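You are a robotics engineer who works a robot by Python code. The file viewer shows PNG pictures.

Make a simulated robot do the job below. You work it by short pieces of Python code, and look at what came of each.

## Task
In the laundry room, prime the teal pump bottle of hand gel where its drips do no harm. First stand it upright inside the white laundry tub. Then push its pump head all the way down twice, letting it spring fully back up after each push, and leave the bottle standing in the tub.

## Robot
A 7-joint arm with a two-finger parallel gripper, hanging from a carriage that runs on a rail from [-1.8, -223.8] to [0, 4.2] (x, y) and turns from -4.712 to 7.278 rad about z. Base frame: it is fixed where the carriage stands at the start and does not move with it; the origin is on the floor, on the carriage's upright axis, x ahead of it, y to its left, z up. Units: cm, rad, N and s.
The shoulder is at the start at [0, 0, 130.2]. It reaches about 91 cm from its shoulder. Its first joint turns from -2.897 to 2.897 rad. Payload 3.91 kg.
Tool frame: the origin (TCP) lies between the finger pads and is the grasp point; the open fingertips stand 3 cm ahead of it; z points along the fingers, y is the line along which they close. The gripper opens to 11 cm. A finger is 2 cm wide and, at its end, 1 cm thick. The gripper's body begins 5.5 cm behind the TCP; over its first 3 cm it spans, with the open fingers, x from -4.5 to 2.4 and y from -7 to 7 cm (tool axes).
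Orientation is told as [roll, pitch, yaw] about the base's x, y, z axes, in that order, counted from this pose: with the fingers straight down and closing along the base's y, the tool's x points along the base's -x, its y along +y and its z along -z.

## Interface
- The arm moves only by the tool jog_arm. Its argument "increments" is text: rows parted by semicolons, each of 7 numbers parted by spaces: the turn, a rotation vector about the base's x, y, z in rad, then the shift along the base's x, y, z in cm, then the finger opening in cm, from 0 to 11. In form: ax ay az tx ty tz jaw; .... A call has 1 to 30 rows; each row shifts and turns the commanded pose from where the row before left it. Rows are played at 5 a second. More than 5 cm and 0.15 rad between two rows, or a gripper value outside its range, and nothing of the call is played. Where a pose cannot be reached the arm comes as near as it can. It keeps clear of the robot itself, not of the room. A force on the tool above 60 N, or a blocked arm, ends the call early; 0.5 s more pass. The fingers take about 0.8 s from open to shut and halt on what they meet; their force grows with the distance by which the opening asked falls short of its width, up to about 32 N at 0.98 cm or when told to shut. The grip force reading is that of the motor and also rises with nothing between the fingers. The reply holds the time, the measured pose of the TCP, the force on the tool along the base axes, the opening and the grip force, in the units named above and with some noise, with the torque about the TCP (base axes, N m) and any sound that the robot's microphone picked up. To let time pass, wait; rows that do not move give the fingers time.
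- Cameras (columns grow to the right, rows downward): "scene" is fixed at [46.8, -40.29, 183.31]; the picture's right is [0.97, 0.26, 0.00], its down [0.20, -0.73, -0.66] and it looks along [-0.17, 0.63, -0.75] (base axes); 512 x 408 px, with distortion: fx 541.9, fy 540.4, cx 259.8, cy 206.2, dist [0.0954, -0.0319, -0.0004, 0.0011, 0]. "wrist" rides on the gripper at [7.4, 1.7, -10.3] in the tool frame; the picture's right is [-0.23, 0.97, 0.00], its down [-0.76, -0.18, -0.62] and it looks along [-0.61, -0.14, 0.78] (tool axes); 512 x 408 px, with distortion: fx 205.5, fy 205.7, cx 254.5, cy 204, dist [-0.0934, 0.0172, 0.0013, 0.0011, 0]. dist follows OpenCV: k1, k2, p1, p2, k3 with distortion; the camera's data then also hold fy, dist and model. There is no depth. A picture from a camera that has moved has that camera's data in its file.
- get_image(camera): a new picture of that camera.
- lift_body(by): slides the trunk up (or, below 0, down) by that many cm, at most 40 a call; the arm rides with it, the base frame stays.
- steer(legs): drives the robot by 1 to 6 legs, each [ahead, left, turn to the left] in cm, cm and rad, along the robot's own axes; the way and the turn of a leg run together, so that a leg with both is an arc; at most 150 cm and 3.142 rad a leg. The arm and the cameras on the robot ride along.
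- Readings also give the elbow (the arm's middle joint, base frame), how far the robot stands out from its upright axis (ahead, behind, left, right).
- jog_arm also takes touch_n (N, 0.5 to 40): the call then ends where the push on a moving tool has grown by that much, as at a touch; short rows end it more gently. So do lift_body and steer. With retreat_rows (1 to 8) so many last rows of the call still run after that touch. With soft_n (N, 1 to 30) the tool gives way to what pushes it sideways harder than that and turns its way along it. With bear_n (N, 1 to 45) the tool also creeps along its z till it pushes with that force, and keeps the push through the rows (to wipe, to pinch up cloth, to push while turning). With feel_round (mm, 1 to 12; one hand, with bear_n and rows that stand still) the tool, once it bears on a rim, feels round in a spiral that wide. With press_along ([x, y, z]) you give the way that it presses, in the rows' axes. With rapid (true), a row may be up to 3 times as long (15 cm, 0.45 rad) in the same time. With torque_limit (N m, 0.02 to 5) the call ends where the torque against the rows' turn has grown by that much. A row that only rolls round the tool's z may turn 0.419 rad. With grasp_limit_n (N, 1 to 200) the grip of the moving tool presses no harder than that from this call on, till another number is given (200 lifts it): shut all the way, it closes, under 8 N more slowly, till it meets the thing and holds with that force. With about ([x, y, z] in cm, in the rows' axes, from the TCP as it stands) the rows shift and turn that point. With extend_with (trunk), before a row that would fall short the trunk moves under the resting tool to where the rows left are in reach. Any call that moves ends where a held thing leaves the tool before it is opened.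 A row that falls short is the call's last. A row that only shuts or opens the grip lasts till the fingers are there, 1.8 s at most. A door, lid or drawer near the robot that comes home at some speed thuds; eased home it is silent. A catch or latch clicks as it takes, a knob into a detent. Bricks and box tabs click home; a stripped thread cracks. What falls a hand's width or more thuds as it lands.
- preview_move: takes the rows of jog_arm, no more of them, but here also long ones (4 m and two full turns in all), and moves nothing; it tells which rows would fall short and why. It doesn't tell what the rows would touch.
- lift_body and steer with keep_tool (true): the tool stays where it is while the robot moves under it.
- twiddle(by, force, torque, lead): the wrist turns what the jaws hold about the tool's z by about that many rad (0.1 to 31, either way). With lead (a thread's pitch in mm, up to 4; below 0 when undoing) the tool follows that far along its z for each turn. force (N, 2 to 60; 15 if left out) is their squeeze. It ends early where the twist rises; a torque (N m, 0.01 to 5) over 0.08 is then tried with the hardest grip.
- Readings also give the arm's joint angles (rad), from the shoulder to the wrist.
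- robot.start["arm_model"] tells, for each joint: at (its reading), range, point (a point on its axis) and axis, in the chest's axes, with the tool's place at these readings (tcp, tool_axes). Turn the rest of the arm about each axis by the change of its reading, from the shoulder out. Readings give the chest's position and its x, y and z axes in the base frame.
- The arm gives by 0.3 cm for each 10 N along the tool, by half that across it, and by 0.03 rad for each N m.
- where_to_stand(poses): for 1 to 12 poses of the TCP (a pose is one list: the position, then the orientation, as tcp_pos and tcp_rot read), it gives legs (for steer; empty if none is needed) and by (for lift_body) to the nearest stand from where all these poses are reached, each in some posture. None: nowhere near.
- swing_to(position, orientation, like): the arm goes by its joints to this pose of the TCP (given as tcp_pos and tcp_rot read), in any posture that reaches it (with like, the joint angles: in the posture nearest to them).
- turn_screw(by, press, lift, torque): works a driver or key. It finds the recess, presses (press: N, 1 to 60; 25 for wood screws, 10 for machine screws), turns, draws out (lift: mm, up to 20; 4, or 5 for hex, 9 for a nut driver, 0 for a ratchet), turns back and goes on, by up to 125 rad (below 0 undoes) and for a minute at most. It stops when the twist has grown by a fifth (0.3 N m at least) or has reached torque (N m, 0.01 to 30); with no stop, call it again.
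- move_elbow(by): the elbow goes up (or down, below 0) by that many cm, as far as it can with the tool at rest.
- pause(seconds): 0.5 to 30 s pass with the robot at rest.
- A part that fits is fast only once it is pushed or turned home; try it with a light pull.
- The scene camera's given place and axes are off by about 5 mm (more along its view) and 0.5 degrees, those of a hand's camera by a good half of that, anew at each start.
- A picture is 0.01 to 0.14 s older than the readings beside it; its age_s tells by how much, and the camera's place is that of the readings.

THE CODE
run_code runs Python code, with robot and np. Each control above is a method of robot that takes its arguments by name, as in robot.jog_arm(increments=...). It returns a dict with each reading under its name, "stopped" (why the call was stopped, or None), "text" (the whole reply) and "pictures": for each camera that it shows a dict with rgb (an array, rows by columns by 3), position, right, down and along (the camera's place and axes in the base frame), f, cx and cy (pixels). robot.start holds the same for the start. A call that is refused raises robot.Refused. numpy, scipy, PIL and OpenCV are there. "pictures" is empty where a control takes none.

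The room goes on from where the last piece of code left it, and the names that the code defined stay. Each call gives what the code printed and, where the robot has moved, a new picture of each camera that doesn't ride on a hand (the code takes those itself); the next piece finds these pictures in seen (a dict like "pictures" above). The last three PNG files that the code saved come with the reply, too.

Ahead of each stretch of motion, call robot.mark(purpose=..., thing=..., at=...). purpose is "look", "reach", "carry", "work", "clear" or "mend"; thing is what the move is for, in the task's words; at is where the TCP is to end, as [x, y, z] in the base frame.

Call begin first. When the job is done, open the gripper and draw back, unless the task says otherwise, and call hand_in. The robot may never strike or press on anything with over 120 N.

Request:
begin()

```text
The code runs in /workdir/runs/start0.
clock: 0.0
tcp_pos: [26.7, 29.57, 130.97]
tcp_rot: [-0.001, -0.005, 0.0]
contact_force: [1.2, -1.1, 0.3]
wrist_torque: [-0.01, 0.03, -0.01]
gripper_width: 11.03
grip_force: 0.0
joint angles: [-1.77, 1.67, 1.04, 1.965, -1.89, -2.011, -0.295]
elbow: [-3.73, 35.26, 135.49]
trunk travel left (down, up): [-22.5, 35.5]
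robot x, y, heading: [0.2, -0.1, -0.002]
stands out: [31.6, 11.1, 42.1, 9.4]
chest position: [-0.02, -0.04, 130.3]
chest axes: [[1.0, 0.0, 0.0], [0.0, 1.0, 0.0], [0.0, 0.0, 1.0]]
at 0 s; pictures: scene
```

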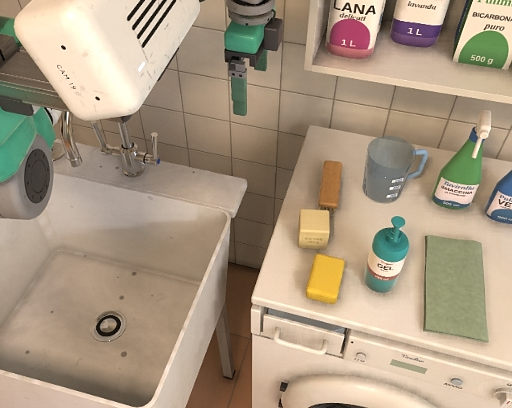

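```python
from PIL import Image
import cv2
s=robot.start
print({k:v for k,v in s.items() if k not in('pictures','text')})
def save(p,name,scale=2,crop=None):
    im=Image.fromarray(p['rgb'])
    if crop: im=im.crop(crop)
    im=im.resize((im.width*scale,im.height*scale),Image.LANCZOS); im.save(name)
sc=robot.get_image(camera='scene')['pictures']['scene']
wr=robot.get_image(camera='wrist')['pictures']['wrist']
for p in (sc,wr): print({k:v for k,v in p.items() if k!='rgb'})
save(sc,'sc.png');save(wr,'wr.png');save(sc,'scb.png',6,(340,190,460,310))
```

```text
{'stopped': None, 'clock': 0.0, 'tcp_pos': [26.7, 29.57, 130.97], 'tcp_rot': [-0.001, -0.005, 0.0], 'contact_force': [1.2, -1.1, 0.3], 'wrist_torque': [-0.01, 0.03, -0.01], 'gripper_width': 11.03, 'grip_force': 0.0, 'joint angles': [-1.77, 1.67, 1.04, 1.965, -1.89, -2.011, -0.295], 'elbow': [-3.73, 35.26, 135.49], 'trunk travel left (down, up)': [-22.5, 35.5], 'robot x, y, heading': [0.2, -0.1, -0.002], 'stands out': [31.6, 11.1, 42.1, 9.4], 'chest position': [-0.02, -0.04, 130.3], 'chest axes': [[1.0, 0.0, 0.0], [0.0, 1.0, 0.0], [0.0, 0.0, 1.0]], 'arm_model': {'at': [-1.76959, 1.66993, 1.03969, 1.96437, -1.89019, -2.0101, -0.29444], 'range': [[-2.86234, 2.86234], [-1.15192, 2.16421], [-2.56563, 2.56563], [0.03491, 2.56563], [-2.86234, 2.86234], [-2.00713, 2.00713], [-3.00197, 3.00197]], 'point': [[0.0, 0.0, 10.28], [0.0, 0.0, 0.0], [-2.1, 10.41, 1.06], [-3.78, 35.14, 5.41], [6.3, 35.81, 11.19], [26.56, 29.66, 21.21], [26.58, 29.67, 14.21]], 'axis': [[0.0, 0.0, -1.0], [0.9803, 0.1975, 0.0], [-0.1965, 0.9755, 0.099], [0.4797, 0.1837, -0.858], [0.8651, -0.2623, 0.4275], [-0.2897, -0.9571, -0.001], [0.0027, 0.0002, -1.0]], 'slides': [False, False, False, False, False, False, False], 'tcp': [26.62, 29.67, 0.71], 'tool_axes':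 [[-1.0, -0.0006, -0.0027], [-0.0006, 1.0, 0.0002], [0.0027, 0.0002, -1.0]]}}
{'position': array([ 46.8 , -40.29, 183.31]), 'right': array([0.9655, 0.2603, 0.    ]), 'down': array([ 0.1965, -0.7288, -0.656 ]), 'along': array([-0.1708,  0.6334, -0.7548]), 'f': 541.9, 'cx': 259.8, 'cy': 206.2, 'fy': 540.4, 'dist': array([ 0.0954, -0.0319, -0.0004,  0.0011,  0.    ]), 'model': 'radial', 'age_s': 0.078}
{'position': array([ 19.26,  31.4 , 141.21]), 'right': array([0.2255, 0.9743, 0.0029]), 'down': array([ 0.7594, -0.1776,  0.6259]), 'along': array([ 0.6103, -0.139 , -0.7799]), 'f': 205.5, 'cx': 254.5, 'cy': 204.0, 'fy': 205.7, 'dist': array([-0.0934,  0.0172,  0.0013,  0.0011,  0.    ]), 'model': 'radial', 'age_s': 0.077}
at 0 s; pictures: sc.png, wr.png, scb.png
```

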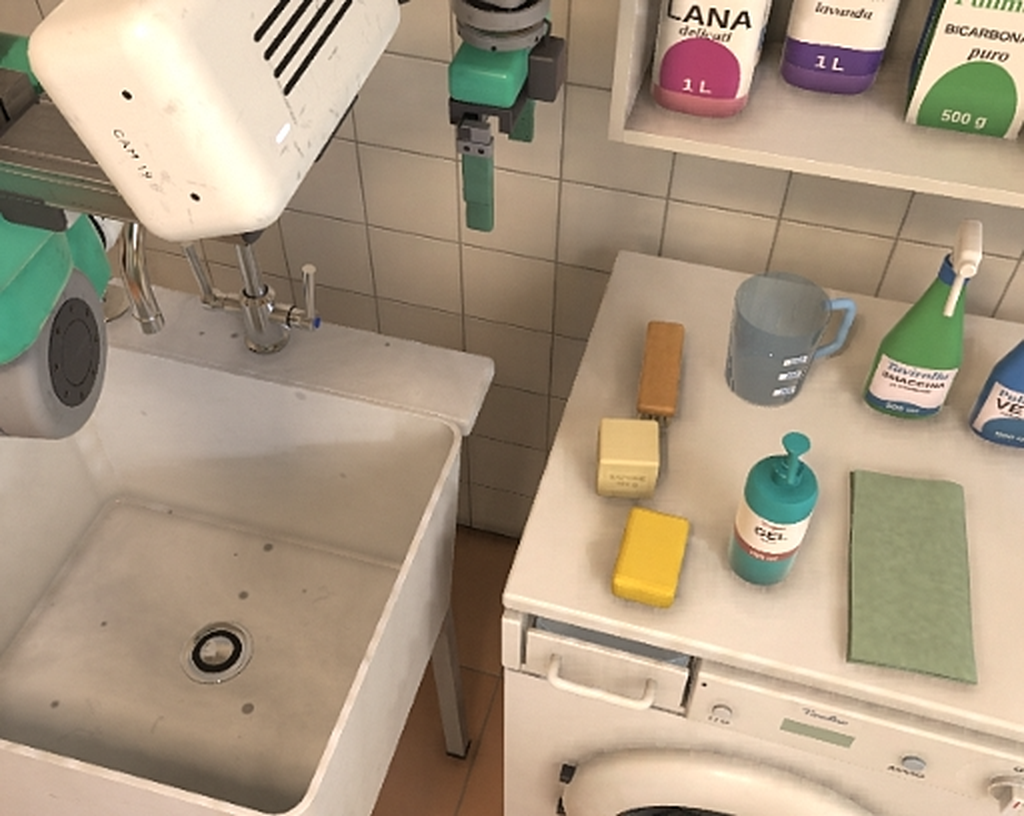

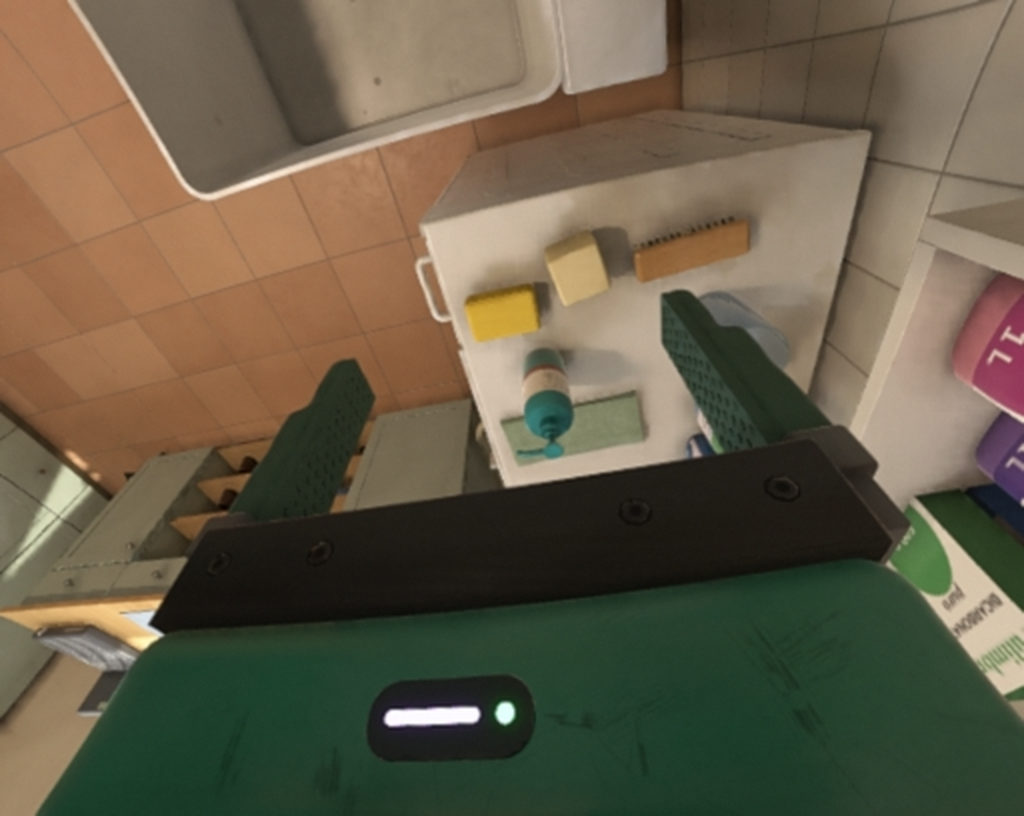

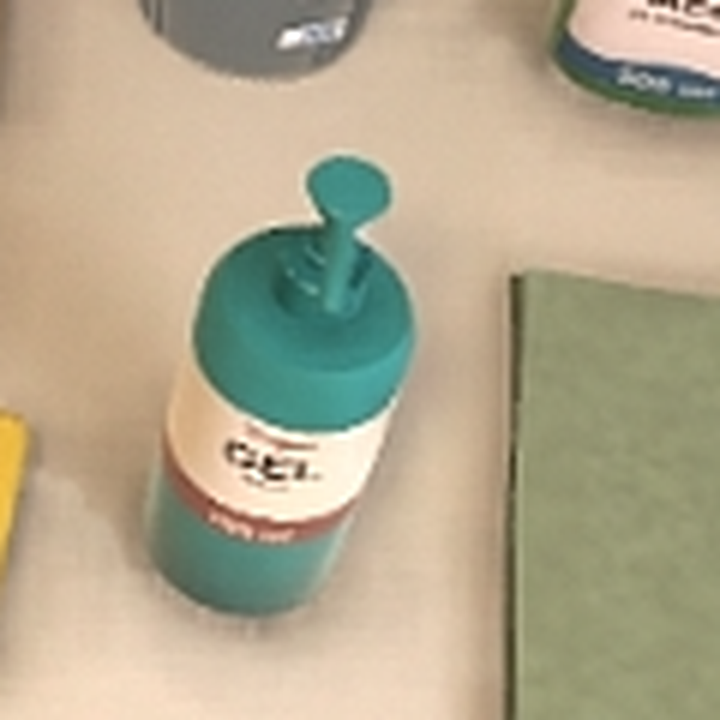

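```python
from scipy.spatial.transform import Rotation as Rot
def K(p): return np.array([[p['f'],0,p['cx']],[0,p['fy'],p['cy']],[0,0,1.]])
def RM(p): return np.array([p['right'],p['down'],p['along']])
def ray(p,uv):
    x=cv2.undistortPointsIter(np.array([[uv]],float),K(p),np.array(p['dist']),None,None,(3,100,1e-9))[0,0]
    d=RM(p).T@np.array([x[0],x[1],1]); return np.array(p['position']),d/np.linalg.norm(d)
def proj(p,X):
    X=np.atleast_2d(np.array(X,float)); c=(X-p['position'])@RM(p).T
    return cv2.projectPoints(c,np.zeros(3),np.zeros(3),K(p),np.array(p['dist']))[0][:,0]
def tri(*obs):
    A=np.zeros((3,3));b=np.zeros(3);rs=[ray(p,uv) for p,uv in obs]
    for o,d in rs:
        M=np.eye(3)-np.outer(d,d);A+=M;b+=M@o
    X=np.linalg.solve(A,b)
    return X.round(2),[round(float(np.linalg.norm(np.cross(X-o,d))),2) for o,d in rs]
def onz(p,uv,z):
    o,d=ray(p,uv); return (o+d*(z-o[2])/d[2]).round(2)
print('head',tri((sc,(340+349/6-.5,190+187/6-.5)),(wr,(276.5,225.3))))
print('washer FL',tri((sc,(251.5,298)),(wr,(210,111.5))))
print('washer BL',tri((sc,(310,125.5)),(wr,(434,65))))
print('tub FR',tri((sc,(151,407)),(wr,(101,98))))
print('tub BR',tri((sc,(230,212)),(wr,(279,45))))
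print('ledge BR',tri((sc,(247,180)),(wr,(333,35))))
save(wr,'wrb.png',8,(230,160,320,250)); save(wr,'wrt.png',3,(20,0,360,130)); save(sc,'sct.png',4,(0,100,270,408))
```

```text
head (array([ 54.86,  28.62, 105.28]), [0.22, 0.22])
washer FL (array([29.89, 17.01, 85.48]), [0.32, 0.32])
washer BL (array([30.47, 72.58, 86.49]), [0.02, 0.02])
tub FR (array([18.89, -9.34, 85.86]), [0.5, 0.5])
tub BR (array([19.43, 36.55, 87.8 ]), [0.48, 0.48])
ledge BR (array([20.03, 48.31, 86.88]), [0.39, 0.39])
at 0 s; pictures: wrb.png, wrt.png, sct.png
```

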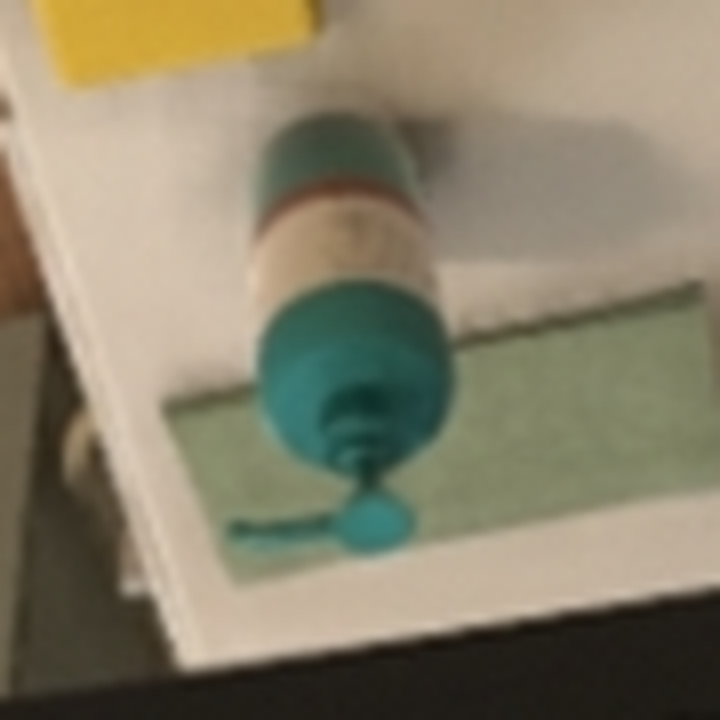

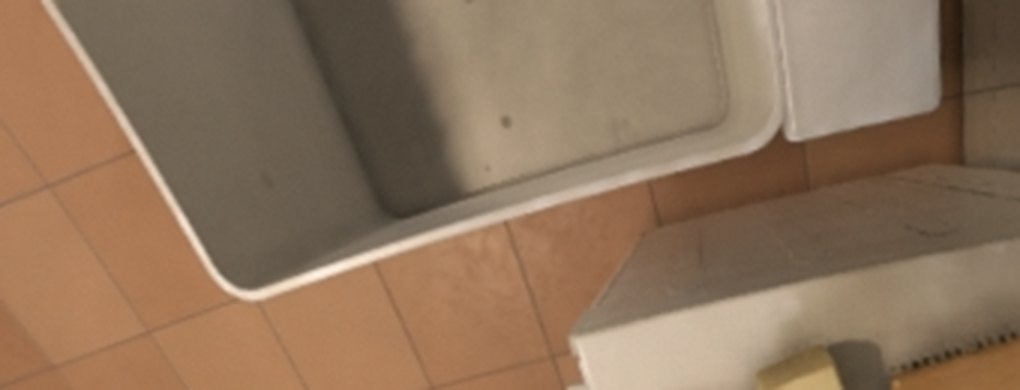

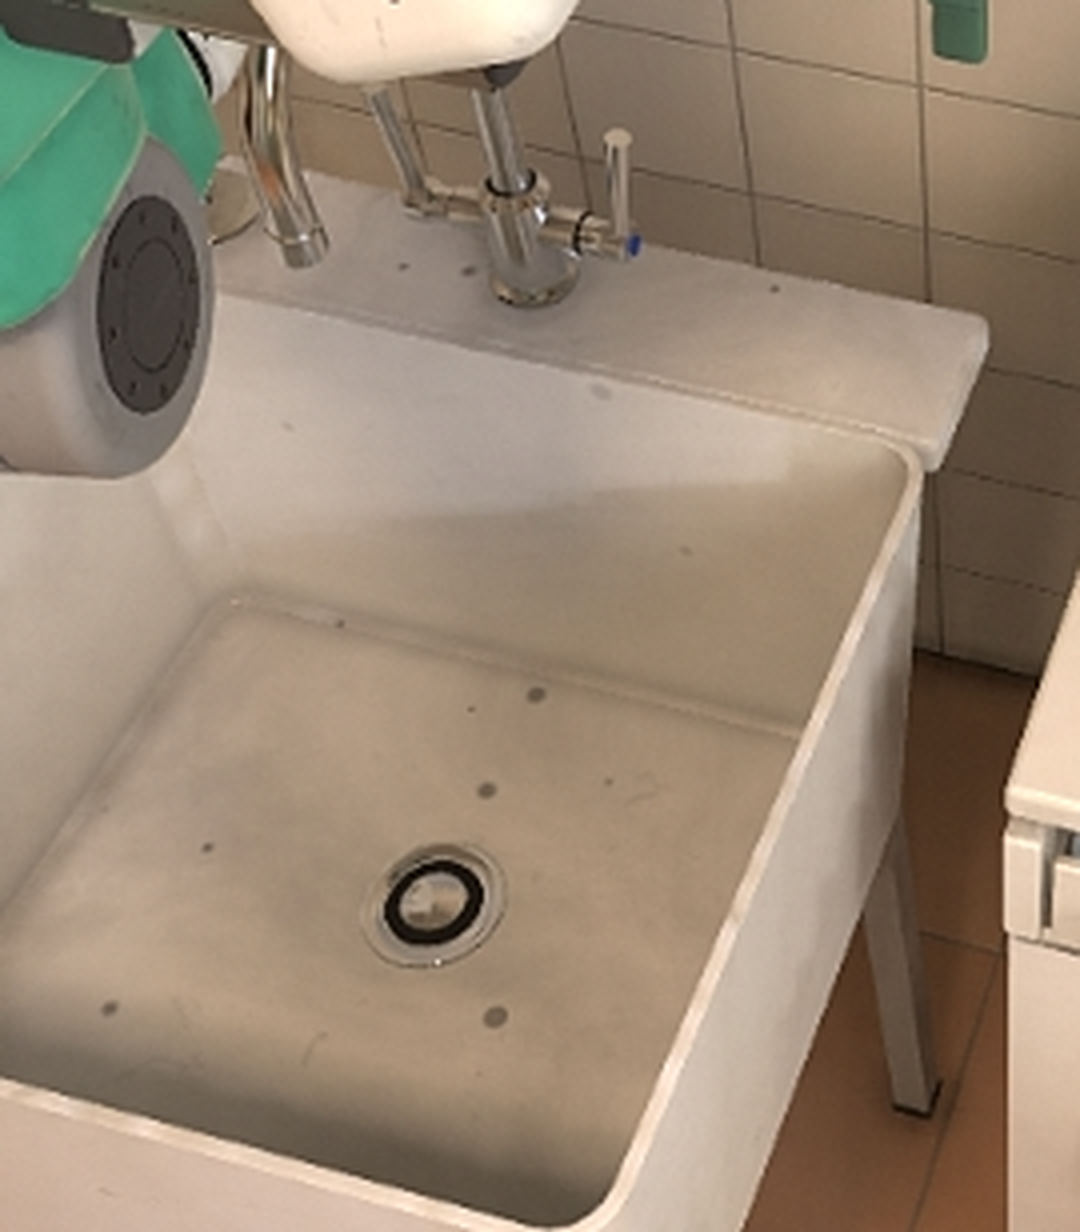

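```python
def S4(u,v): return (u/4-.375,100+v/4-.375)
def W3(u,v): return (20+u/3-.33,v/3-.33)
for z in (50,54,56,58,60,62,64):
    print(z,'back sc',onz(sc,S4(260,602),z),onz(sc,S4(800,738),z),'wr',onz(wr,W3(714,0),z),onz(wr,W3(727,100),z))
print('spot',tri((sc,S4(496,1016)),(wr,W3(470,-2))))
print('spot2',tri((sc,S4(480,1073)),(wr,W3(470,-2))))
for z in (56,60):
    print(z,'drain',onz(sc,S4(434,903),z),'BL',onz(sc,S4(235,600),z),'L',onz(sc,S4(0,920),z),'FR',onz(wr,W3(398,217),z),'F',onz(wr,W3(292,0),z),'BR',onz(wr,W3(725,120),z),'spot',onz(wr,W3(506,122),z))
print('rim',onz(sc,S4(0,1085),86),onz(sc,S4(540,1230),86),onz(sc,S4(220,295),86),onz(sc,S4(735,915),86),'tap',onz(sc,S4(535,280),87))
```

```text
50 back sc [-35.57  39.28  50.  ] [ 7.63 38.17 50.  ] wr [ 5.78 35.78 50.  ] [15.34 35.24 50.  ]
54 back sc [-33.1  36.9  54. ] [ 8.81 35.81 54.  ] wr [ 6.37 35.58 54.  ] [15.51 35.08 54.  ]
56 back sc [-31.86  35.7   56.  ] [ 9.39 34.64 56.  ] wr [ 6.67 35.49 56.  ] [15.59 34.99 56.  ]
58 back sc [-30.63  34.51  58.  ] [ 9.98 33.46 58.  ] wr [ 6.96 35.39 58.  ] [15.68 34.91 58.  ]
60 back sc [-29.39  33.32  60.  ] [10.57 32.28 60.  ] wr [ 7.26 35.3  60.  ] [15.77 34.82 60.  ]
62 back sc [-28.16  32.12  62.  ] [11.16 31.11 62.  ] wr [ 7.56 35.2  62.  ] [15.85 34.74 62.  ]
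64 back sc [-26.92  30.93  64.  ] [11.74 29.93 64.  ] wr [ 7.85 35.1  64.  ] [15.94 34.65 64.  ]
spot (array([-0.82, 10.59, 56.26]), [1.13, 1.13])
spot2 (array([-2.25,  9.14, 50.42]), [1.26, 1.26])
56 drain [-9.26 16.73 56.  ] BL [-33.66  35.41  56.  ] L [-35.2    8.88  56.  ] FR [17.09 -6.26 56.  ] F [-4.74 -7.52 56.  ] BR [17.4  34.38 56.  ] spot [11.57 10.37 56.  ]
60 drain [-7.5  14.94 60.  ] BL [-31.13  33.04  60.  ] L [-32.62   7.34  60.  ] FR [17.19 -4.49 60.  ] F [-3.61 -5.7  60.  ] BR [17.48 34.24 60.  ] spot [11.94 11.35 60.  ]
rim [-11.07 -10.1   86.  ] [ 15.64 -10.23  86.  ] [-27.17  38.55  86.  ] [18.54  6.42 86.  ] tap [-8.52 44.01 87.  ]
at 0 s; pictures: none, as the robot has not moved
```

```python
from PIL import ImageDraw
def overlay(p,crop,scale,rings,c,name,pts=()):
    im=Image.fromarray(p['rgb']).crop(crop); im=im.resize((im.width*scale,im.height*scale),Image.BICUBIC)
    d=ImageDraw.Draw(im); t=np.linspace(0,2*np.pi,50)
    for z,r in rings:
        uv=proj(p,np.c_[c[0]+r*np.cos(t),c[1]+r*np.sin(t),z+0*t]); uv=(uv+.5-np.array(crop[:2]))*scale
        for u,v in uv: d.ellipse((u-1,v-1,u+1,v+1),fill=(255,0,0))
    for X in pts:
        u,v=(proj(p,X)[0]+.5-np.array(crop[:2]))*scale; d.ellipse((u-3,v-3,u+3,v+3),outline=(255,255,0))
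    im.save(name)
def avg(cam,n=8):
    ps=[robot.get_image(camera=cam)['pictures'][cam] for i in range(n)]
    p=dict(ps[0]); p['rgb']=np.mean([q['rgb'] for q in ps],0).round().astype(np.uint8)
    for k in('position','right','down','along'): p[k]=np.mean([q[k] for q in ps],0)
    return p
sc=avg('scene');wr=avg('wrist')
print('nozzle',tri((sc,(340+335/6-.5,190+300/6-.5)),(wr,(230+235/8-.5,160+533/8-.5))))
o,d=ray(sc,S4(303,255)); print('spout',o+d*(-8.5-o[0])/d[0])
rings=[(86,3.3),(90.5,3.3),(96,3.3),(98.5,3.3),(100.3,1.4),(101.7,1.4),(105.3,1.25)]
overlay(sc,(350,205,430,305),10,rings,(54.86,28.62),'a.png')
overlay(wr,(245,165,305,240),12,rings,(54.86,28.62),'b.png')
print(robot.preview_move(increments='0 0 0 28 -1 -18 11; 0 0 0 0 0 -12 11; 0 0 0 0 0 12 6; 0 0 0 -50 -20 0 6; 0 0 0 0 0 -42 6')['text'])
```

```text
nozzle (array([ 54.85,  24.34, 104.75]), [0.06, 0.06])
spout [ -8.5         24.87269141 107.27679778]
would fall short: row 4, 5 (row 4: joint 4 at its end (1 is at the shoulder); short by 19.0 cm and 0.0 rad; another posture of the arm reaches the last pose; with extend_with the robot looks for a place from which the rows are in reach)
at 0 s; pictures: scene, a.png, b.png
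```

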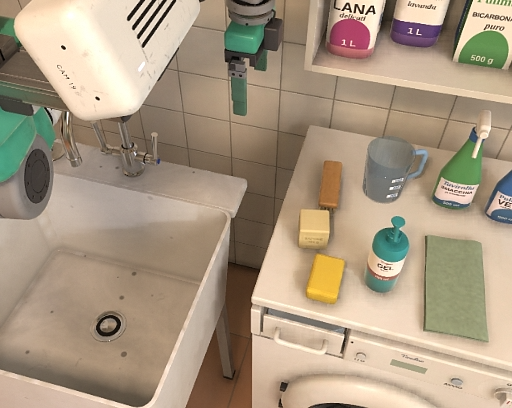

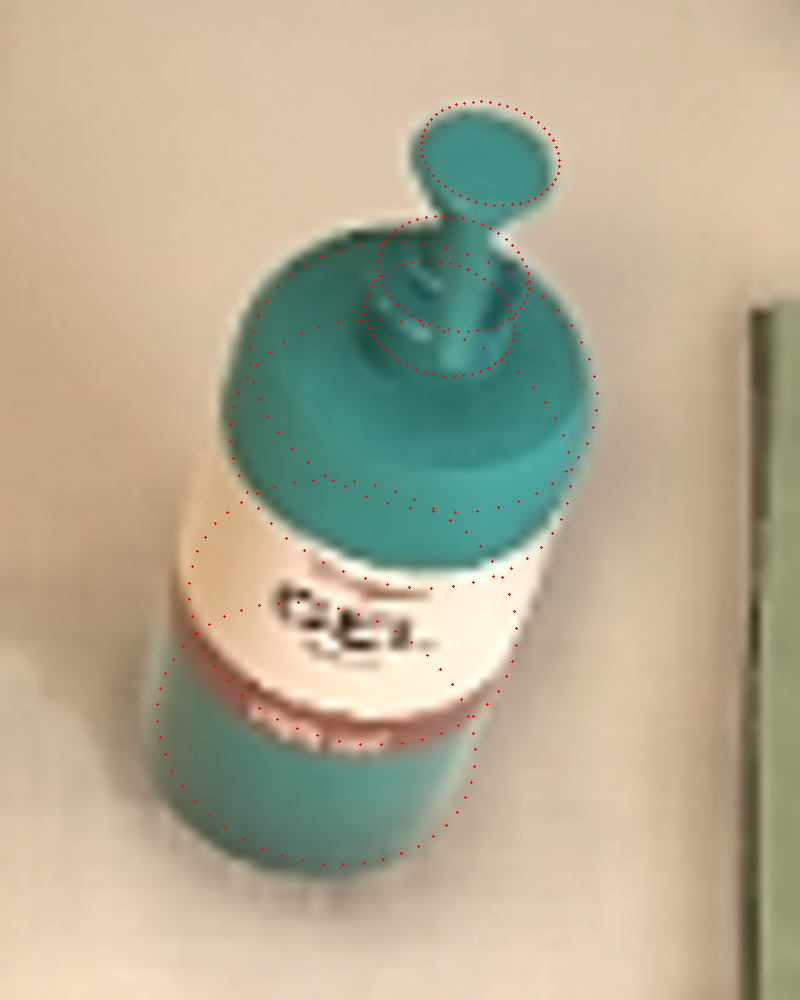

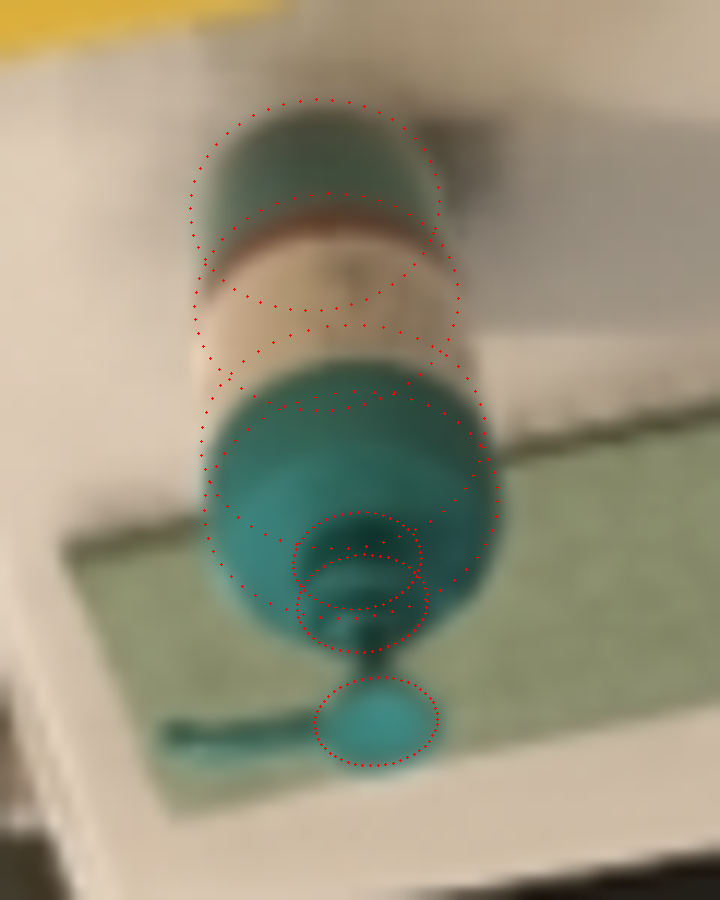

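```python
am=s['arm_model']; q0=np.array(am['at']); PT=np.array(am['point']); AX=np.array(am['axis']); RG=np.array(am['range'])
def fk(q):
    R=np.eye(3);t=np.zeros(3);P=[];A=[]
    for i in range(7):
        P.append(R@PT[i]+t);A.append(R@AX[i])
        Ri=Rot.from_rotvec(AX[i]/np.linalg.norm(AX[i])*(q[i]-q0[i])).as_matrix()
        t=R@(PT[i]-Ri@PT[i])+t;R=R@Ri
    return R@np.array(am['tcp'])+t,R@np.array(am['tool_axes']).T,np.array(P),np.array(A)
R0=np.diag([-1.,1,-1])
def Rt(rpy): return Rot.from_euler('xyz',rpy).as_matrix()@R0
def ikstep(q,p,R):
    q=q.copy()
    for it in range(40):
        x,Rc,P,A=fk(q); e=np.r_[(p-x)/30,Rot.from_matrix(R@Rc.T).as_rotvec()]
        if np.linalg.norm(e)<1e-4:break
        J=np.r_[np.cross(A,x-P).T/30,A.T]
        q=np.clip(q+J.T@np.linalg.solve(J@J.T+1e-4*np.eye(6),e),RG[:,0],RG[:,1])
    return q,np.linalg.norm(e)
def sim(q,ch,wps):
    ch=np.array(ch,float)
    for p,rpy in wps:
        x,Rc,_,_=fk(q); p=np.array(p)-ch; rv=Rot.from_matrix(Rt(rpy)@Rc.T).as_rotvec();em=0
        for a in np.linspace(0,1,16)[1:]:
            q,e=ikstep(q,x+(p-x)*a,Rot.from_rotvec(rv*a).as_matrix()@Rc);em=max(em,e)
        _,_,P,_=fk(q); print('  ',(p+ch).round(0),'q',q.round(2),'elb',(P[3]+ch).round(0),'wr',(P[5]+ch).round(0),'err',round(em,3))
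    return q
T=-0.85
for cy,cz,y1,y2 in [(0,130.3,0,0),(-18,130.3,0.35,0.6),(-20,130.3,0.5,0.5)]:
    print(cy,cz,y1,y2)
    B=np.array([54.8,28.6,94.5]);
    sim(q0,(0,cy,cz),[(B-12*Rt([0,T,y1])[:,2],[0,T,y1]),(B,[0,T,y1]),(B+[0,0,10],[0,T,y1]),((7,20,102),[0,T,y2]),((6,18,65),[0,T,y2]),((6,18,82),[0,0,y2]),((6,18,98),[0,0,y2])])
print('grasp first, then rail')
q=sim(q0,(0,0,130.3),[(B-12*Rt([0,T,0.1])[:,2],[0,T,0.1]),(B,[0,T,0.1]),(B+[0,0,10],[0,T,0.1])])
q=sim(q,(0,-25,130.3),[((7,12,102),[0,T,0.3]),((6,12,65),[0,T,0.3]),((6,12,82),[0,0,0.3])])
print(robot.where_to_stand(poses=[[54.8,28.6,94.5,0,T,0.35],[7,18,103,0,T,0.5],[6,18,65,0,T,0.5],[6,18,78,0,0,0.5]])['text'])
print('soap',tri((sc,(314,219)),(wr,(289,136))),'sponge',tri((sc,(326,274)),(wr,(251.5,157.5))),'brush',tri((sc,(331,182)),(wr,(346,126))))
print('shelf corner',tri((sc,(306,66)),(wr,(460,119))))
```

```text
0 130.3 0 0
   [ 46.  29. 102.] q [-1.83  0.9   1.54  2.   -0.89 -1.01 -0.08] elb [ -3.  28. 108.] wr [ 30.  29. 116.] err 0.0
   [55. 29. 94.] q [-1.53  0.86  1.5   1.63 -0.82 -0.82 -0.05] elb [  5.  27. 107.] wr [ 39.  29. 108.] err 0.0
   [ 55.  29. 104.] q [-1.51  0.98  1.39  1.77 -0.9  -0.99 -0.15] elb [  5.  30. 111.] wr [ 39.  29. 118.] err 0.0
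   [  7.  20. 102.] q [-2.86  1.88  2.38  2.57 -2.17 -0.18  1.32] elb [-33.  12. 138.] wr [ -8.  21. 115.] err 0.089
   [ 6. 18. 65.] q [-2.86  0.96  2.57  1.56 -2.35 -0.36  2.14] elb [-26.  10. 107.] wr [-8. 24. 81.] err 0.321
   [ 6. 18. 82.] q [-1.55  1.88  2.57  2.57 -2.86  0.82  1.61] elb [  3.  35. 138.] wr [ 14.  15. 113.] err 1.267
   [ 6. 18. 98.] q [-1.34  2.16  2.57  2.57 -2.86  0.43  1.11] elb [  9.  30. 148.] wr [ 18.  15. 117.] err 1.051
-18 130.3 0.35 0.6
   [ 46.  26. 102.] q [-1.74  0.98  1.41  1.7  -0.81 -0.94 -0.24] elb [ -1.  12. 111.] wr [ 32.  20. 116.] err 0.0
   [55. 29. 94.] q [-1.43  0.99  1.37  1.21 -0.86 -0.69 -0.13] elb [  8.  11. 111.] wr [ 40.  23. 108.] err 0.0
   [ 55.  29. 104.] q [-1.46  1.11  1.31  1.37 -0.9  -0.87 -0.21] elb [  7.  14. 115.] wr [ 40.  23. 118.] err 0.0
   [  7.  20. 102.] q [-2.86  1.55  2.07  2.37 -0.88 -0.42 -0.39] elb [-33.  -5. 128.] wr [ -5.  11. 116.] err 0.023
   [ 6. 18. 65.] q [-2.72  0.89  2.49  1.37 -0.51  0.1  -0.22] elb [-23.  -6. 106.] wr [-7.  9. 79.] err 0.001
   [ 6. 18. 82.] q [-2.33  1.38  2.24  1.94 -1.1  -1.05 -0.4 ] elb [-22.   9. 121.] wr [  6.  18. 103.] err 0.0
   [ 6. 18. 98.] q [-2.42  1.65  1.98  2.2  -1.39 -1.2  -0.4 ] elb [-24.   8. 132.] wr [  6.  18. 119.] err 0.0
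-20 130.3 0.5 0.5
   [ 47.  24. 102.] q [-1.71  1.01  1.44  1.7  -0.65 -0.97 -0.49] elb [ -0.  11. 112.] wr [ 33.  17. 116.] err 0.0
   [55. 29. 94.] q [-1.4   1.02  1.4   1.17 -0.71 -0.69 -0.39] elb [  9.  10. 112.] wr [ 41.  21. 108.] err 0.0
   [ 55.  29. 104.] q [-1.44  1.14  1.34  1.34 -0.78 -0.87 -0.43] elb [  8.  12. 116.] wr [ 41.  21. 118.] err 0.0
   [  7.  20. 102.] q [-2.86  1.48  1.99  2.27 -1.28 -0.46  0.08] elb [-33.  -7. 126.] wr [ -6.  13. 116.] err 0.014
   [ 6. 18. 65.] q [-2.46  1.    2.57  1.28 -0.88  0.27 -0.06] elb [-21.  -1. 108.] wr [-7. 11. 79.] err 0.025
   [ 6. 18. 82.] q [-2.32  1.37  2.21  1.88 -1.14 -1.05 -0.24] elb [-21.   7. 121.] wr [  6.  18. 103.] err 0.0
   [ 6. 18. 98.] q [-2.41  1.63  1.96  2.14 -1.41 -1.21 -0.25] elb [-24.   6. 131.] wr [  6.  18. 119.] err 0.0
grasp first, then rail
   [ 46.  28. 102.] q [-1.82  0.91  1.58  2.05 -0.75 -1.02 -0.28] elb [ -3.  28. 109.] wr [ 31.  26. 116.] err 0.0
   [55. 29. 94.] q [-1.53  0.87  1.53  1.66 -0.68 -0.82 -0.25] elb [  5.  27. 107.] wr [ 39.  27. 108.] err 0.0
   [ 55.  29. 104.] q [-1.51  1.    1.42  1.8  -0.78 -1.   -0.32] elb [  6.  30. 112.] wr [ 39.  27. 118.] err 0.0
   [  7.  12. 102.] q [-2.86  1.56  2.04  2.27 -1.7  -0.43  0.57] elb [-33. -12. 128.] wr [ -8.   7. 116.] err 0.013
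   [ 6. 12. 65.] q [-2.85  0.7   2.18  1.22 -1.96 -0.57  1.71] elb [-20. -16. 102.] wr [-9.  7. 79.] err 0.0
   [ 6. 12. 82.] q [-2.3   1.41  2.25  1.91 -1.13 -1.01 -0.09] elb [-21.   3. 122.] wr [  6.  12. 103.] err 0.0
legs: [[-0.12, -15.0, 0.0]]
by: -20.0
soap (array([38.64, 35.61, 92.35]), [0.09, 0.09]) sponge (array([43.77, 24.84, 88.63]), [0.27, 0.27]) brush (array([40.07, 50.33, 89.59]), [0.19, 0.19])
shelf corner (array([ 30.96,  54.76, 117.07]), [0.17, 0.17])
at 0 s; pictures: scene
```

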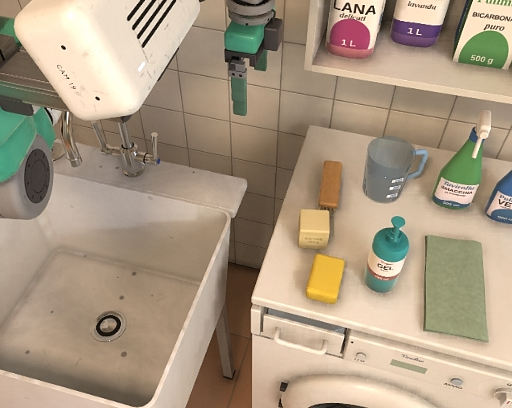

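```python
def rowtxt(rows): return '; '.join(' '.join('%.4f'%v for v in r) for r in rows)
def longrows(p,R,wps,jaw=8):
    rows=[];p=np.array(p,float)
    for pp,rpy in wps:
        Rn=Rt(rpy); rows.append([*Rot.from_matrix(Rn@R.T).as_rotvec(),*(np.array(pp)-p),jaw]);p=np.array(pp,float);R=Rn
    return rowtxt(rows)
for cy,y1,y2,D in [(-20,0.4,0.6,(6,15)),(-22,0.4,0.6,(6,15)),(-22,0.4,0.4,(7,13)),(-22,0.4,0.8,(6,16)),(-24,0.45,0.6,(6,14))]:
    d1=Rt([0,T,y1])[:,2];d2=Rt([0,T,y2])[:,2]
    w=[(B-12*d1,[0,T,y1]),(B,[0,T,y1]),(B+[0,0,9],[0,T,y1]),((*D,101),[0,T,y2]),((*D,64),[0,T,y2]),(np.array([*D,65])-7*d2,[0,T,y2]),((*D,83),[0,0,y2]),((*D,76),[0,0,y2]),((*D,98),[0,0,y2])]
    print(cy,y1,y2,D,robot.preview_move(increments=longrows(np.array(s['tcp_pos'])+[0,cy,0],Rt(s['tcp_rot']),w))['text'])
    sim(q0,(0,cy,130.3),w)
```

```text
-20 0.4 0.6 (6, 15) would fall short: row 6 (row 6: joint 1, 3 at its end (1 is at the shoulder); short by 2.6 cm and 0.0 rad; another posture of the arm reaches the last pose; with extend_with the robot looks for a place from which the rows are in reach)
   [ 46.  25. 102.] q [-1.72  0.99  1.41  1.66 -0.78 -0.94 -0.29] elb [ -1.  10. 111.] wr [ 32.  19. 116.] err 0.0
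   [55. 29. 94.] q [-1.4   1.01  1.36  1.14 -0.86 -0.67 -0.16] elb [  9.  10. 112.] wr [ 41.  23. 108.] err 0.0
   [ 55.  29. 104.] q [-1.44  1.11  1.32  1.3  -0.89 -0.83 -0.23] elb [  8.  12. 115.] wr [ 41.  23. 117.] err 0.0
   [  6.  15. 101.] q [-2.86  1.65  2.18  2.43 -0.59 -0.33 -0.66] elb [-33.  -7. 131.] wr [ -6.   6. 115.] err 0.04
   [ 6. 15. 64.] q [-2.77  0.85  2.49  1.35 -0.23  0.1  -0.44] elb [-22.  -9. 105.] wr [-7.  6. 78.] err 0.001
   [ 2. 12. 70.] q [-2.86  1.04  2.57  1.62 -0.54  0.07 -0.15] elb [-27. -10. 110.] wr [-10.   5.  84.] err 0.08
   [ 6. 15. 83.] q [-2.39  1.35  2.21  1.99 -1.06 -1.12 -0.39] elb [-23.   6. 120.] wr [  6.  15. 104.] err 0.0
   [ 6. 15. 76.] q [-2.35  1.23  2.28  1.81 -0.98 -1.03 -0.36] elb [-21.   5. 116.] wr [ 6. 15. 97.] err 0.0
   [ 6. 15. 98.] q [-2.46  1.59  1.94  2.23 -1.35 -1.27 -0.41] elb [-25.   5. 129.] wr [  6.  15. 119.] err 0.0
-22 0.4 0.6 (6, 15) every row is in reach
   [ 46.  25. 102.] q [-1.71  1.    1.38  1.6  -0.83 -0.91 -0.23] elb [ -0.   9. 112.] wr [ 32.  19. 116.] err 0.0
   [55. 29. 94.] q [-1.37  1.03  1.33  1.05 -0.94 -0.64 -0.06] elb [ 10.   8. 113.] wr [ 41.  23. 108.] err 0.0
   [ 55.  29. 104.] q [-1.42  1.13  1.29  1.21 -0.94 -0.81 -0.15] elb [  8.  10. 116.] wr [ 41.  23. 117.] err 0.0
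   [  6.  15. 101.] q [-2.86  1.6   2.14  2.38 -0.78 -0.35 -0.48] elb [-33.  -9. 129.] wr [ -6.   6. 115.] err 0.03
   [ 6. 15. 64.] q [-2.67  0.87  2.48  1.3  -0.48  0.14 -0.28] elb [-22.  -9. 105.] wr [-7.  6. 78.] err 0.0
   [ 2. 12. 70.] q [-2.85  1.04  2.55  1.58 -0.47  0.08 -0.27] elb [-27. -12. 110.] wr [-11.   3.  83.] err 0.0
   [ 6. 15. 83.] q [-2.26  1.48  2.28  1.93 -1.17 -0.96 -0.43] elb [-20.   7. 125.] wr [  6.  15. 104.] err 0.0
   [ 6. 15. 76.] q [-2.22  1.34  2.35  1.76 -1.1  -0.89 -0.4 ] elb [-18.   7. 120.] wr [ 6. 15. 97.] err 0.0
   [ 6. 15. 98.] q [-2.36  1.76  2.04  2.17 -1.46 -1.08 -0.39] elb [-23.   5. 135.] wr [  6.  15. 119.] err 0.0
-22 0.4 0.4 (7, 13) would fall short: row 7, 9 (row 7: joint 3 at its end (1 is at the shoulder); short by 12.6 cm and 0.75 rad; another posture of the arm reaches the last pose; with extend_with the robot looks for a place from which the rows are in reach)
   [ 46.  25. 102.] q [-1.71  1.    1.38  1.6  -0.83 -0.91 -0.23] elb [ -0.   9. 112.] wr [ 32.  19. 116.] err 0.0
   [55. 29. 94.] q [-1.37  1.03  1.33  1.05 -0.94 -0.64 -0.06] elb [ 10.   8. 113.] wr [ 41.  23. 108.] err 0.0
   [ 55.  29. 104.] q [-1.42  1.13  1.29  1.21 -0.94 -0.81 -0.15] elb [  8.  10. 116.] wr [ 41.  23. 117.] err 0.0
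   [  7.  13. 101.] q [-2.86  1.63  2.14  2.35 -1.3  -0.29  0.13] elb [-33.  -9. 130.] wr [ -7.   7. 115.] err 0.011
   [ 7. 13. 64.] q [-2.5   0.96  2.57  1.28 -0.58  0.27 -0.24] elb [-21.  -4. 107.] wr [-7.  7. 78.] err 0.062
   [ 2. 11. 70.] q [-2.75  1.1   2.57  1.53 -0.06  0.21 -0.64] elb [-27.  -8. 111.] wr [-12.   5.  83.] err 0.031
   [ 7. 13. 83.] q [-1.97  1.72  2.57  1.98 -1.22 -0.61 -0.51] elb [-12.  12. 132.] wr [  7.  13. 104.] err 0.063
   [ 7. 13. 76.] q [-1.99  1.51  2.57  1.81 -1.13 -0.65 -0.47] elb [-13.  11. 125.] wr [ 7. 13. 97.] err 0.0
   [ 7. 13. 98.] q [-2.14  2.04  2.3   2.23 -1.57 -0.73 -0.3 ] elb [-15.   7. 144.] wr [  7.  13. 119.] err 0.0
-22 0.4 0.8 (6, 16) would fall short: row 6 (row 6: joint 1, 3 at its end (1 is at the shoulder); short by 1.4 cm and 0.0 rad; another posture of the arm reaches the last pose; with extend_with the robot looks for a place from which the rows are in reach)
   [ 46.  25. 102.] q [-1.71  1.    1.38  1.6  -0.83 -0.91 -0.23] elb [ -0.   9. 112.] wr [ 32.  19. 116.] err 0.0
   [55. 29. 94.] q [-1.37  1.03  1.33  1.05 -0.94 -0.64 -0.06] elb [ 10.   8. 113.] wr [ 41.  23. 108.] err 0.0
   [ 55.  29. 104.] q [-1.42  1.13  1.29  1.21 -0.94 -0.81 -0.15] elb [  8.  10. 116.] wr [ 41.  23. 117.] err 0.0
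   [  6.  16. 101.] q [-2.86  1.54  2.13  2.43 -0.45 -0.54 -0.89] elb [-33.  -9. 127.] wr [ -4.   5. 115.] err 0.024
   [ 6. 16. 64.] q [-2.86  0.74  2.4   1.34  0.26 -0.02 -0.92] elb [-20. -14. 102.] wr [-5.  5. 78.] err 0.011
   [ 2. 12. 70.] q [-2.86  1.02  2.57  1.64  0.99 -0.2  -1.84] elb [-27. -12. 109.] wr [-8.  2. 84.] err 0.087
   [ 6. 16. 83.] q [-1.98  1.73  2.57  1.9  -1.35 -0.58 -0.76] elb [-12.  12. 133.] wr [  6.  16. 104.] err 0.045
   [ 6. 16. 76.] q [-1.99  1.52  2.57  1.73 -1.25 -0.61 -0.73] elb [-12.  11. 125.] wr [ 6. 16. 97.] err 0.0
   [ 6. 16. 98.] q [-2.15  2.03  2.3   2.14 -1.65 -0.73 -0.57] elb [-16.   7. 144.] wr [  6.  16. 119.] err 0.0
-24 0.45 0.6 (6, 14) every row is in reach
   [ 47.  25. 102.] q [-1.68  1.02  1.37  1.55 -0.8  -0.91 -0.27] elb [  0.   7. 112.] wr [ 33.  18. 116.] err 0.0
   [55. 29. 94.] q [-1.34  1.05  1.32  0.97 -0.95 -0.62 -0.08] elb [ 11.   6. 113.] wr [ 41.  22. 108.] err 0.0
   [ 55.  29. 104.] q [-1.39  1.15  1.29  1.14 -0.94 -0.79 -0.17] elb [  9.   8. 117.] wr [ 41.  22. 117.] err 0.0
   [  6.  14. 101.] q [-2.86  1.58  2.11  2.35 -0.86 -0.36 -0.39] elb [-33. -11. 129.] wr [ -6.   5. 115.] err 0.025
   [ 6. 14. 64.] q [-2.62  0.89  2.47  1.27 -0.59  0.16 -0.21] elb [-21.  -9. 106.] wr [-7.  5. 78.] err 0.0
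   [ 2. 11. 70.] q [-2.81  1.05  2.55  1.56 -0.58  0.09 -0.19] elb [-27. -13. 110.] wr [-11.   2.  83.] err 0.0
   [ 6. 14. 83.] q [-2.29  1.43  2.23  1.9  -1.17 -1.01 -0.37] elb [-21.   4. 123.] wr [  6.  14. 104.] err 0.0
   [ 6. 14. 76.] q [-2.25  1.3   2.31  1.73 -1.1  -0.93 -0.34] elb [-19.   4. 118.] wr [ 6. 14. 97.] err 0.0
   [ 6. 14. 98.] q [-2.38  1.69  2.    2.14 -1.44 -1.15 -0.36] elb [-23.   3. 133.] wr [  6.  14. 119.] err 0.0
at 0 s; pictures: scene
```

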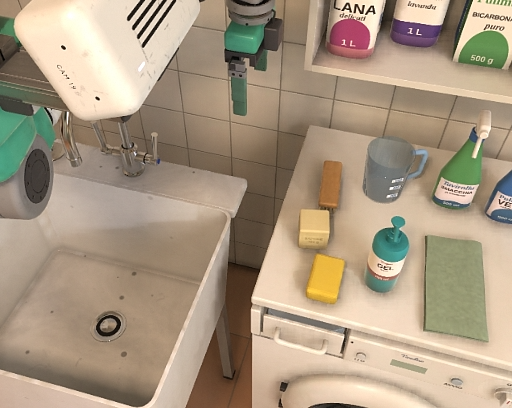

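```python
for cy,h,y1,y2,D in [(-22,0.45,0.4,0.45,(6,17)),(-22,0.45,0.4,0.65,(6,18)),(-22,0.3,0.4,0.6,(6,18)),(-22,0.45,0.4,0.8,(6,20))]:
    d1=Rt([0,T,y1])[:,2];d2=Rt([0,T,y2])[:,2]
    w=[(s['tcp_pos'],[0,0,0]),(B-12*d1,[0,T,y1]),(B,[0,T,y1]),(B+[0,0,9],[0,T,y1]),((*D,101),[0,T,y2]),((*D,64),[0,T,y2]),(np.array([*D,65])-7*d2,[0,T,y2]),((*D,83),[0,0,y2]),((*D,76),[0,0,y2]),((*D,98),[0,0,y2])]
    Rz=Rot.from_euler('z',-h).as_matrix()
    w2=[(Rz@(np.array(p)-[0,cy,0]),[r[0],r[1],r[2]-h]) for p,r in w]
    print(cy,h,y1,y2,D,robot.preview_move(increments=longrows(s['tcp_pos'],Rt(s['tcp_rot']),w2))['text'])
    q=q0
    import io,contextlib
    for ww in w2:
        with contextlib.redirect_stdout(io.StringIO()): q=sim(q,(0,0,130.3),[ww])
        P=fk(q)[2]; print('    ',q.round(2),(Rz.T@P[3]+[0,cy,130.3]).round(0),(Rz.T@P[5]+[0,cy,130.3]).round(0))
```

```text
-22 0.45 0.4 0.45 (6, 17) every row is in reach
     [-1.24  1.76  1.22  1.21 -1.63 -1.96  0.43] [ -1.  13. 138.] [ 27.  30. 151.]
     [-1.26  1.03  1.41  1.6  -0.84 -0.89 -0.25] [ -1.   9. 113.] [ 32.  19. 116.]
     [-0.92  1.05  1.36  1.05 -0.96 -0.63 -0.08] [ 10.   8. 113.] [ 41.  23. 108.]
     [-0.97  1.15  1.33  1.21 -0.96 -0.79 -0.17] [  8.  10. 117.] [ 41.  23. 117.]
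     [-2.59  1.13  1.87  2.26 -1.34 -0.83  0.4 ] [-31. -15. 114.] [ -8.  10. 115.]
     [-2.49  0.56  2.06  1.18 -1.72 -0.58  1.58] [-16. -15.  99.] [-8. 10. 78.]
     [-2.69  0.75  2.22  1.45 -1.7  -0.59  1.44] [-22. -19. 103.] [-13.   8.  83.]
     [-2.05  1.08  1.97  1.87 -0.97 -1.38  0.02] [-22.  -1. 112.] [  6.  17. 104.]
     [-2.02  0.99  2.04  1.69 -0.9  -1.26  0.07] [-20.  -1. 109.] [ 6. 17. 97.]
     [-2.05  1.25  1.72  2.11 -1.22 -1.61 -0.07] [-25.   1. 118.] [  6.  17. 119.]
-22 0.45 0.4 0.65 (6, 18) every row is in reach
     [-1.24  1.76  1.22  1.21 -1.63 -1.96  0.43] [ -1.  13. 138.] [ 27.  30. 151.]
     [-1.26  1.03  1.41  1.6  -0.84 -0.89 -0.25] [ -1.   9. 113.] [ 32.  19. 116.]
     [-0.92  1.05  1.36  1.05 -0.96 -0.63 -0.08] [ 10.   8. 113.] [ 41.  23. 108.]
     [-0.97  1.15  1.33  1.21 -0.96 -0.79 -0.17] [  8.  10. 117.] [ 41.  23. 117.]
     [-2.61  1.09  1.89  2.31 -1.06 -0.83  0.06] [-31. -16. 113.] [ -6.   9. 115.]
     [-1.98  0.97  2.57  1.24 -1.32  0.29  0.25] [-19.  -2. 108.] [-6.  9. 78.]
     [-2.26  1.08  2.57  1.54 -1.3   0.15  0.41] [-26.  -8. 111.] [-10.   6.  83.]
     [-2.09  0.94  1.87  1.83 -0.89 -1.5  -0.07] [-21.  -3. 108.] [  6.  18. 104.]
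     [-2.06  0.87  1.93  1.66 -0.82 -1.36 -0.02] [-19.  -4. 106.] [ 6. 18. 97.]
     [-2.05  1.09  1.62  2.07 -1.12 -1.76 -0.18] [-23.  -0. 114.] [  6.  18. 119.]
-22 0.3 0.4 0.6 (6, 18) every row is in reach
     [-1.39  1.75  1.21  1.21 -1.62 -1.97  0.43] [ -0.  13. 138.] [ 27.  30. 151.]
     [-1.41  1.02  1.39  1.6  -0.83 -0.9  -0.24] [ -1.   9. 112.] [ 32.  19. 116.]
     [-1.07  1.04  1.35  1.05 -0.95 -0.64 -0.07] [ 10.   8. 113.] [ 41.  23. 108.]
     [-1.12  1.14  1.31  1.21 -0.95 -0.8  -0.16] [  8.  10. 116.] [ 41.  23. 117.]
     [-2.76  1.07  1.87  2.29 -1.13 -0.85  0.17] [-30. -16. 112.] [ -7.   9. 115.]
     [-2.63  0.6   2.15  1.22 -1.76 -0.39  1.44] [-17. -15. 100.] [-7.  9. 78.]
     [-2.78  0.83  2.33  1.51 -1.71 -0.33  1.25] [-24. -18. 104.] [-11.   6.  83.]
     [-2.18  1.08  1.95  1.83 -0.98 -1.38 -0.11] [-22.  -0. 112.] [  6.  18. 104.]
     [-2.15  0.99  2.02  1.66 -0.91 -1.25 -0.06] [-20.  -1. 109.] [ 6. 18. 97.]
     [-2.19  1.25  1.71  2.07 -1.22 -1.61 -0.2 ] [-24.   1. 119.] [  6.  18. 119.]
-22 0.45 0.4 0.8 (6, 20) every row is in reach
     [-1.24  1.76  1.22  1.21 -1.63 -1.96  0.43] [ -1.  13. 138.] [ 27.  30. 151.]
     [-1.26  1.03  1.41  1.6  -0.84 -0.89 -0.25] [ -1.   9. 113.] [ 32.  19. 116.]
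     [-0.92  1.05  1.36  1.05 -0.96 -0.63 -0.08] [ 10.   8. 113.] [ 41.  23. 108.]
     [-0.97  1.15  1.33  1.21 -0.96 -0.79 -0.17] [  8.  10. 117.] [ 41.  23. 117.]
     [-2.58  1.03  1.87  2.31 -0.87 -0.89 -0.14] [-29. -15. 111.] [ -5.   9. 115.]
     [-2.24  0.76  2.31  1.24 -0.92  0.02  0.15] [-19. -10. 103.] [-5.  9. 78.]
     [-2.56  0.87  2.4   1.56 -0.86 -0.12  0.2 ] [-25. -16. 105.] [-8.  5. 83.]
     [-2.05  0.92  1.8   1.77 -0.88 -1.51 -0.17] [-20.  -2. 108.] [  6.  20. 104.]
     [-2.02  0.84  1.86  1.6  -0.82 -1.37 -0.12] [-18.  -3. 106.] [ 6. 20. 97.]
     [-2.02  1.07  1.57  2.   -1.11 -1.78 -0.29] [-22.   0. 113.] [  6.  20. 119.]
at 0 s; pictures: scene
```

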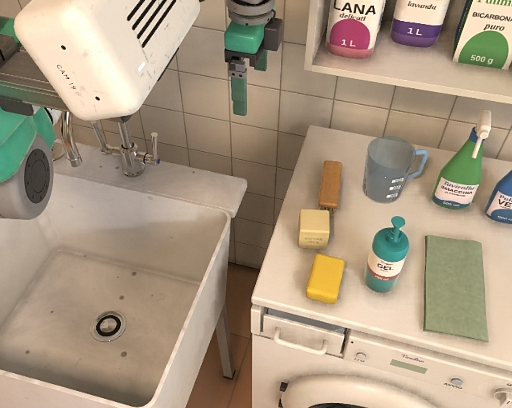

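```python
robot.mark(purpose='reach',thing='teal pump bottle of hand gel',at=[54.8,28.6,94.5])
r=robot.steer(legs=[[-4.0,-21.7,0.35]],keep_tool=True)
print(r['text'])
sc1=avg('scene');save(sc1,'sc.png')
```

```text
clock: 4.9
tcp_pos: [26.46, 30.07, 131.05]
tcp_rot: [-0.001, -0.005, 0.003]
contact_force: [0.4, -0.2, 0.4]
wrist_torque: [0.0, 0.02, -0.01]
gripper_width: 11.03
grip_force: 0.0
joint angles: [-1.33, 1.749, 1.203, 1.201, -1.614, -1.974, 0.438]
elbow: [-0.6, 13.21, 137.57]
trunk travel left (down, up): [-22.3, 35.7]
robot x, y, heading: [-0.15, -21.78, 0.349]
stands out: [47.7, 9.4, 46.3, 9.4]
chest position: [-0.18, -21.61, 130.15]
chest axes: [[0.9377, 0.3476, 0.0004], [-0.3476, 0.9377, 0.0], [-0.0003, -0.0001, 1.0]]
at 5 s; pictures: scene, sc.png
```

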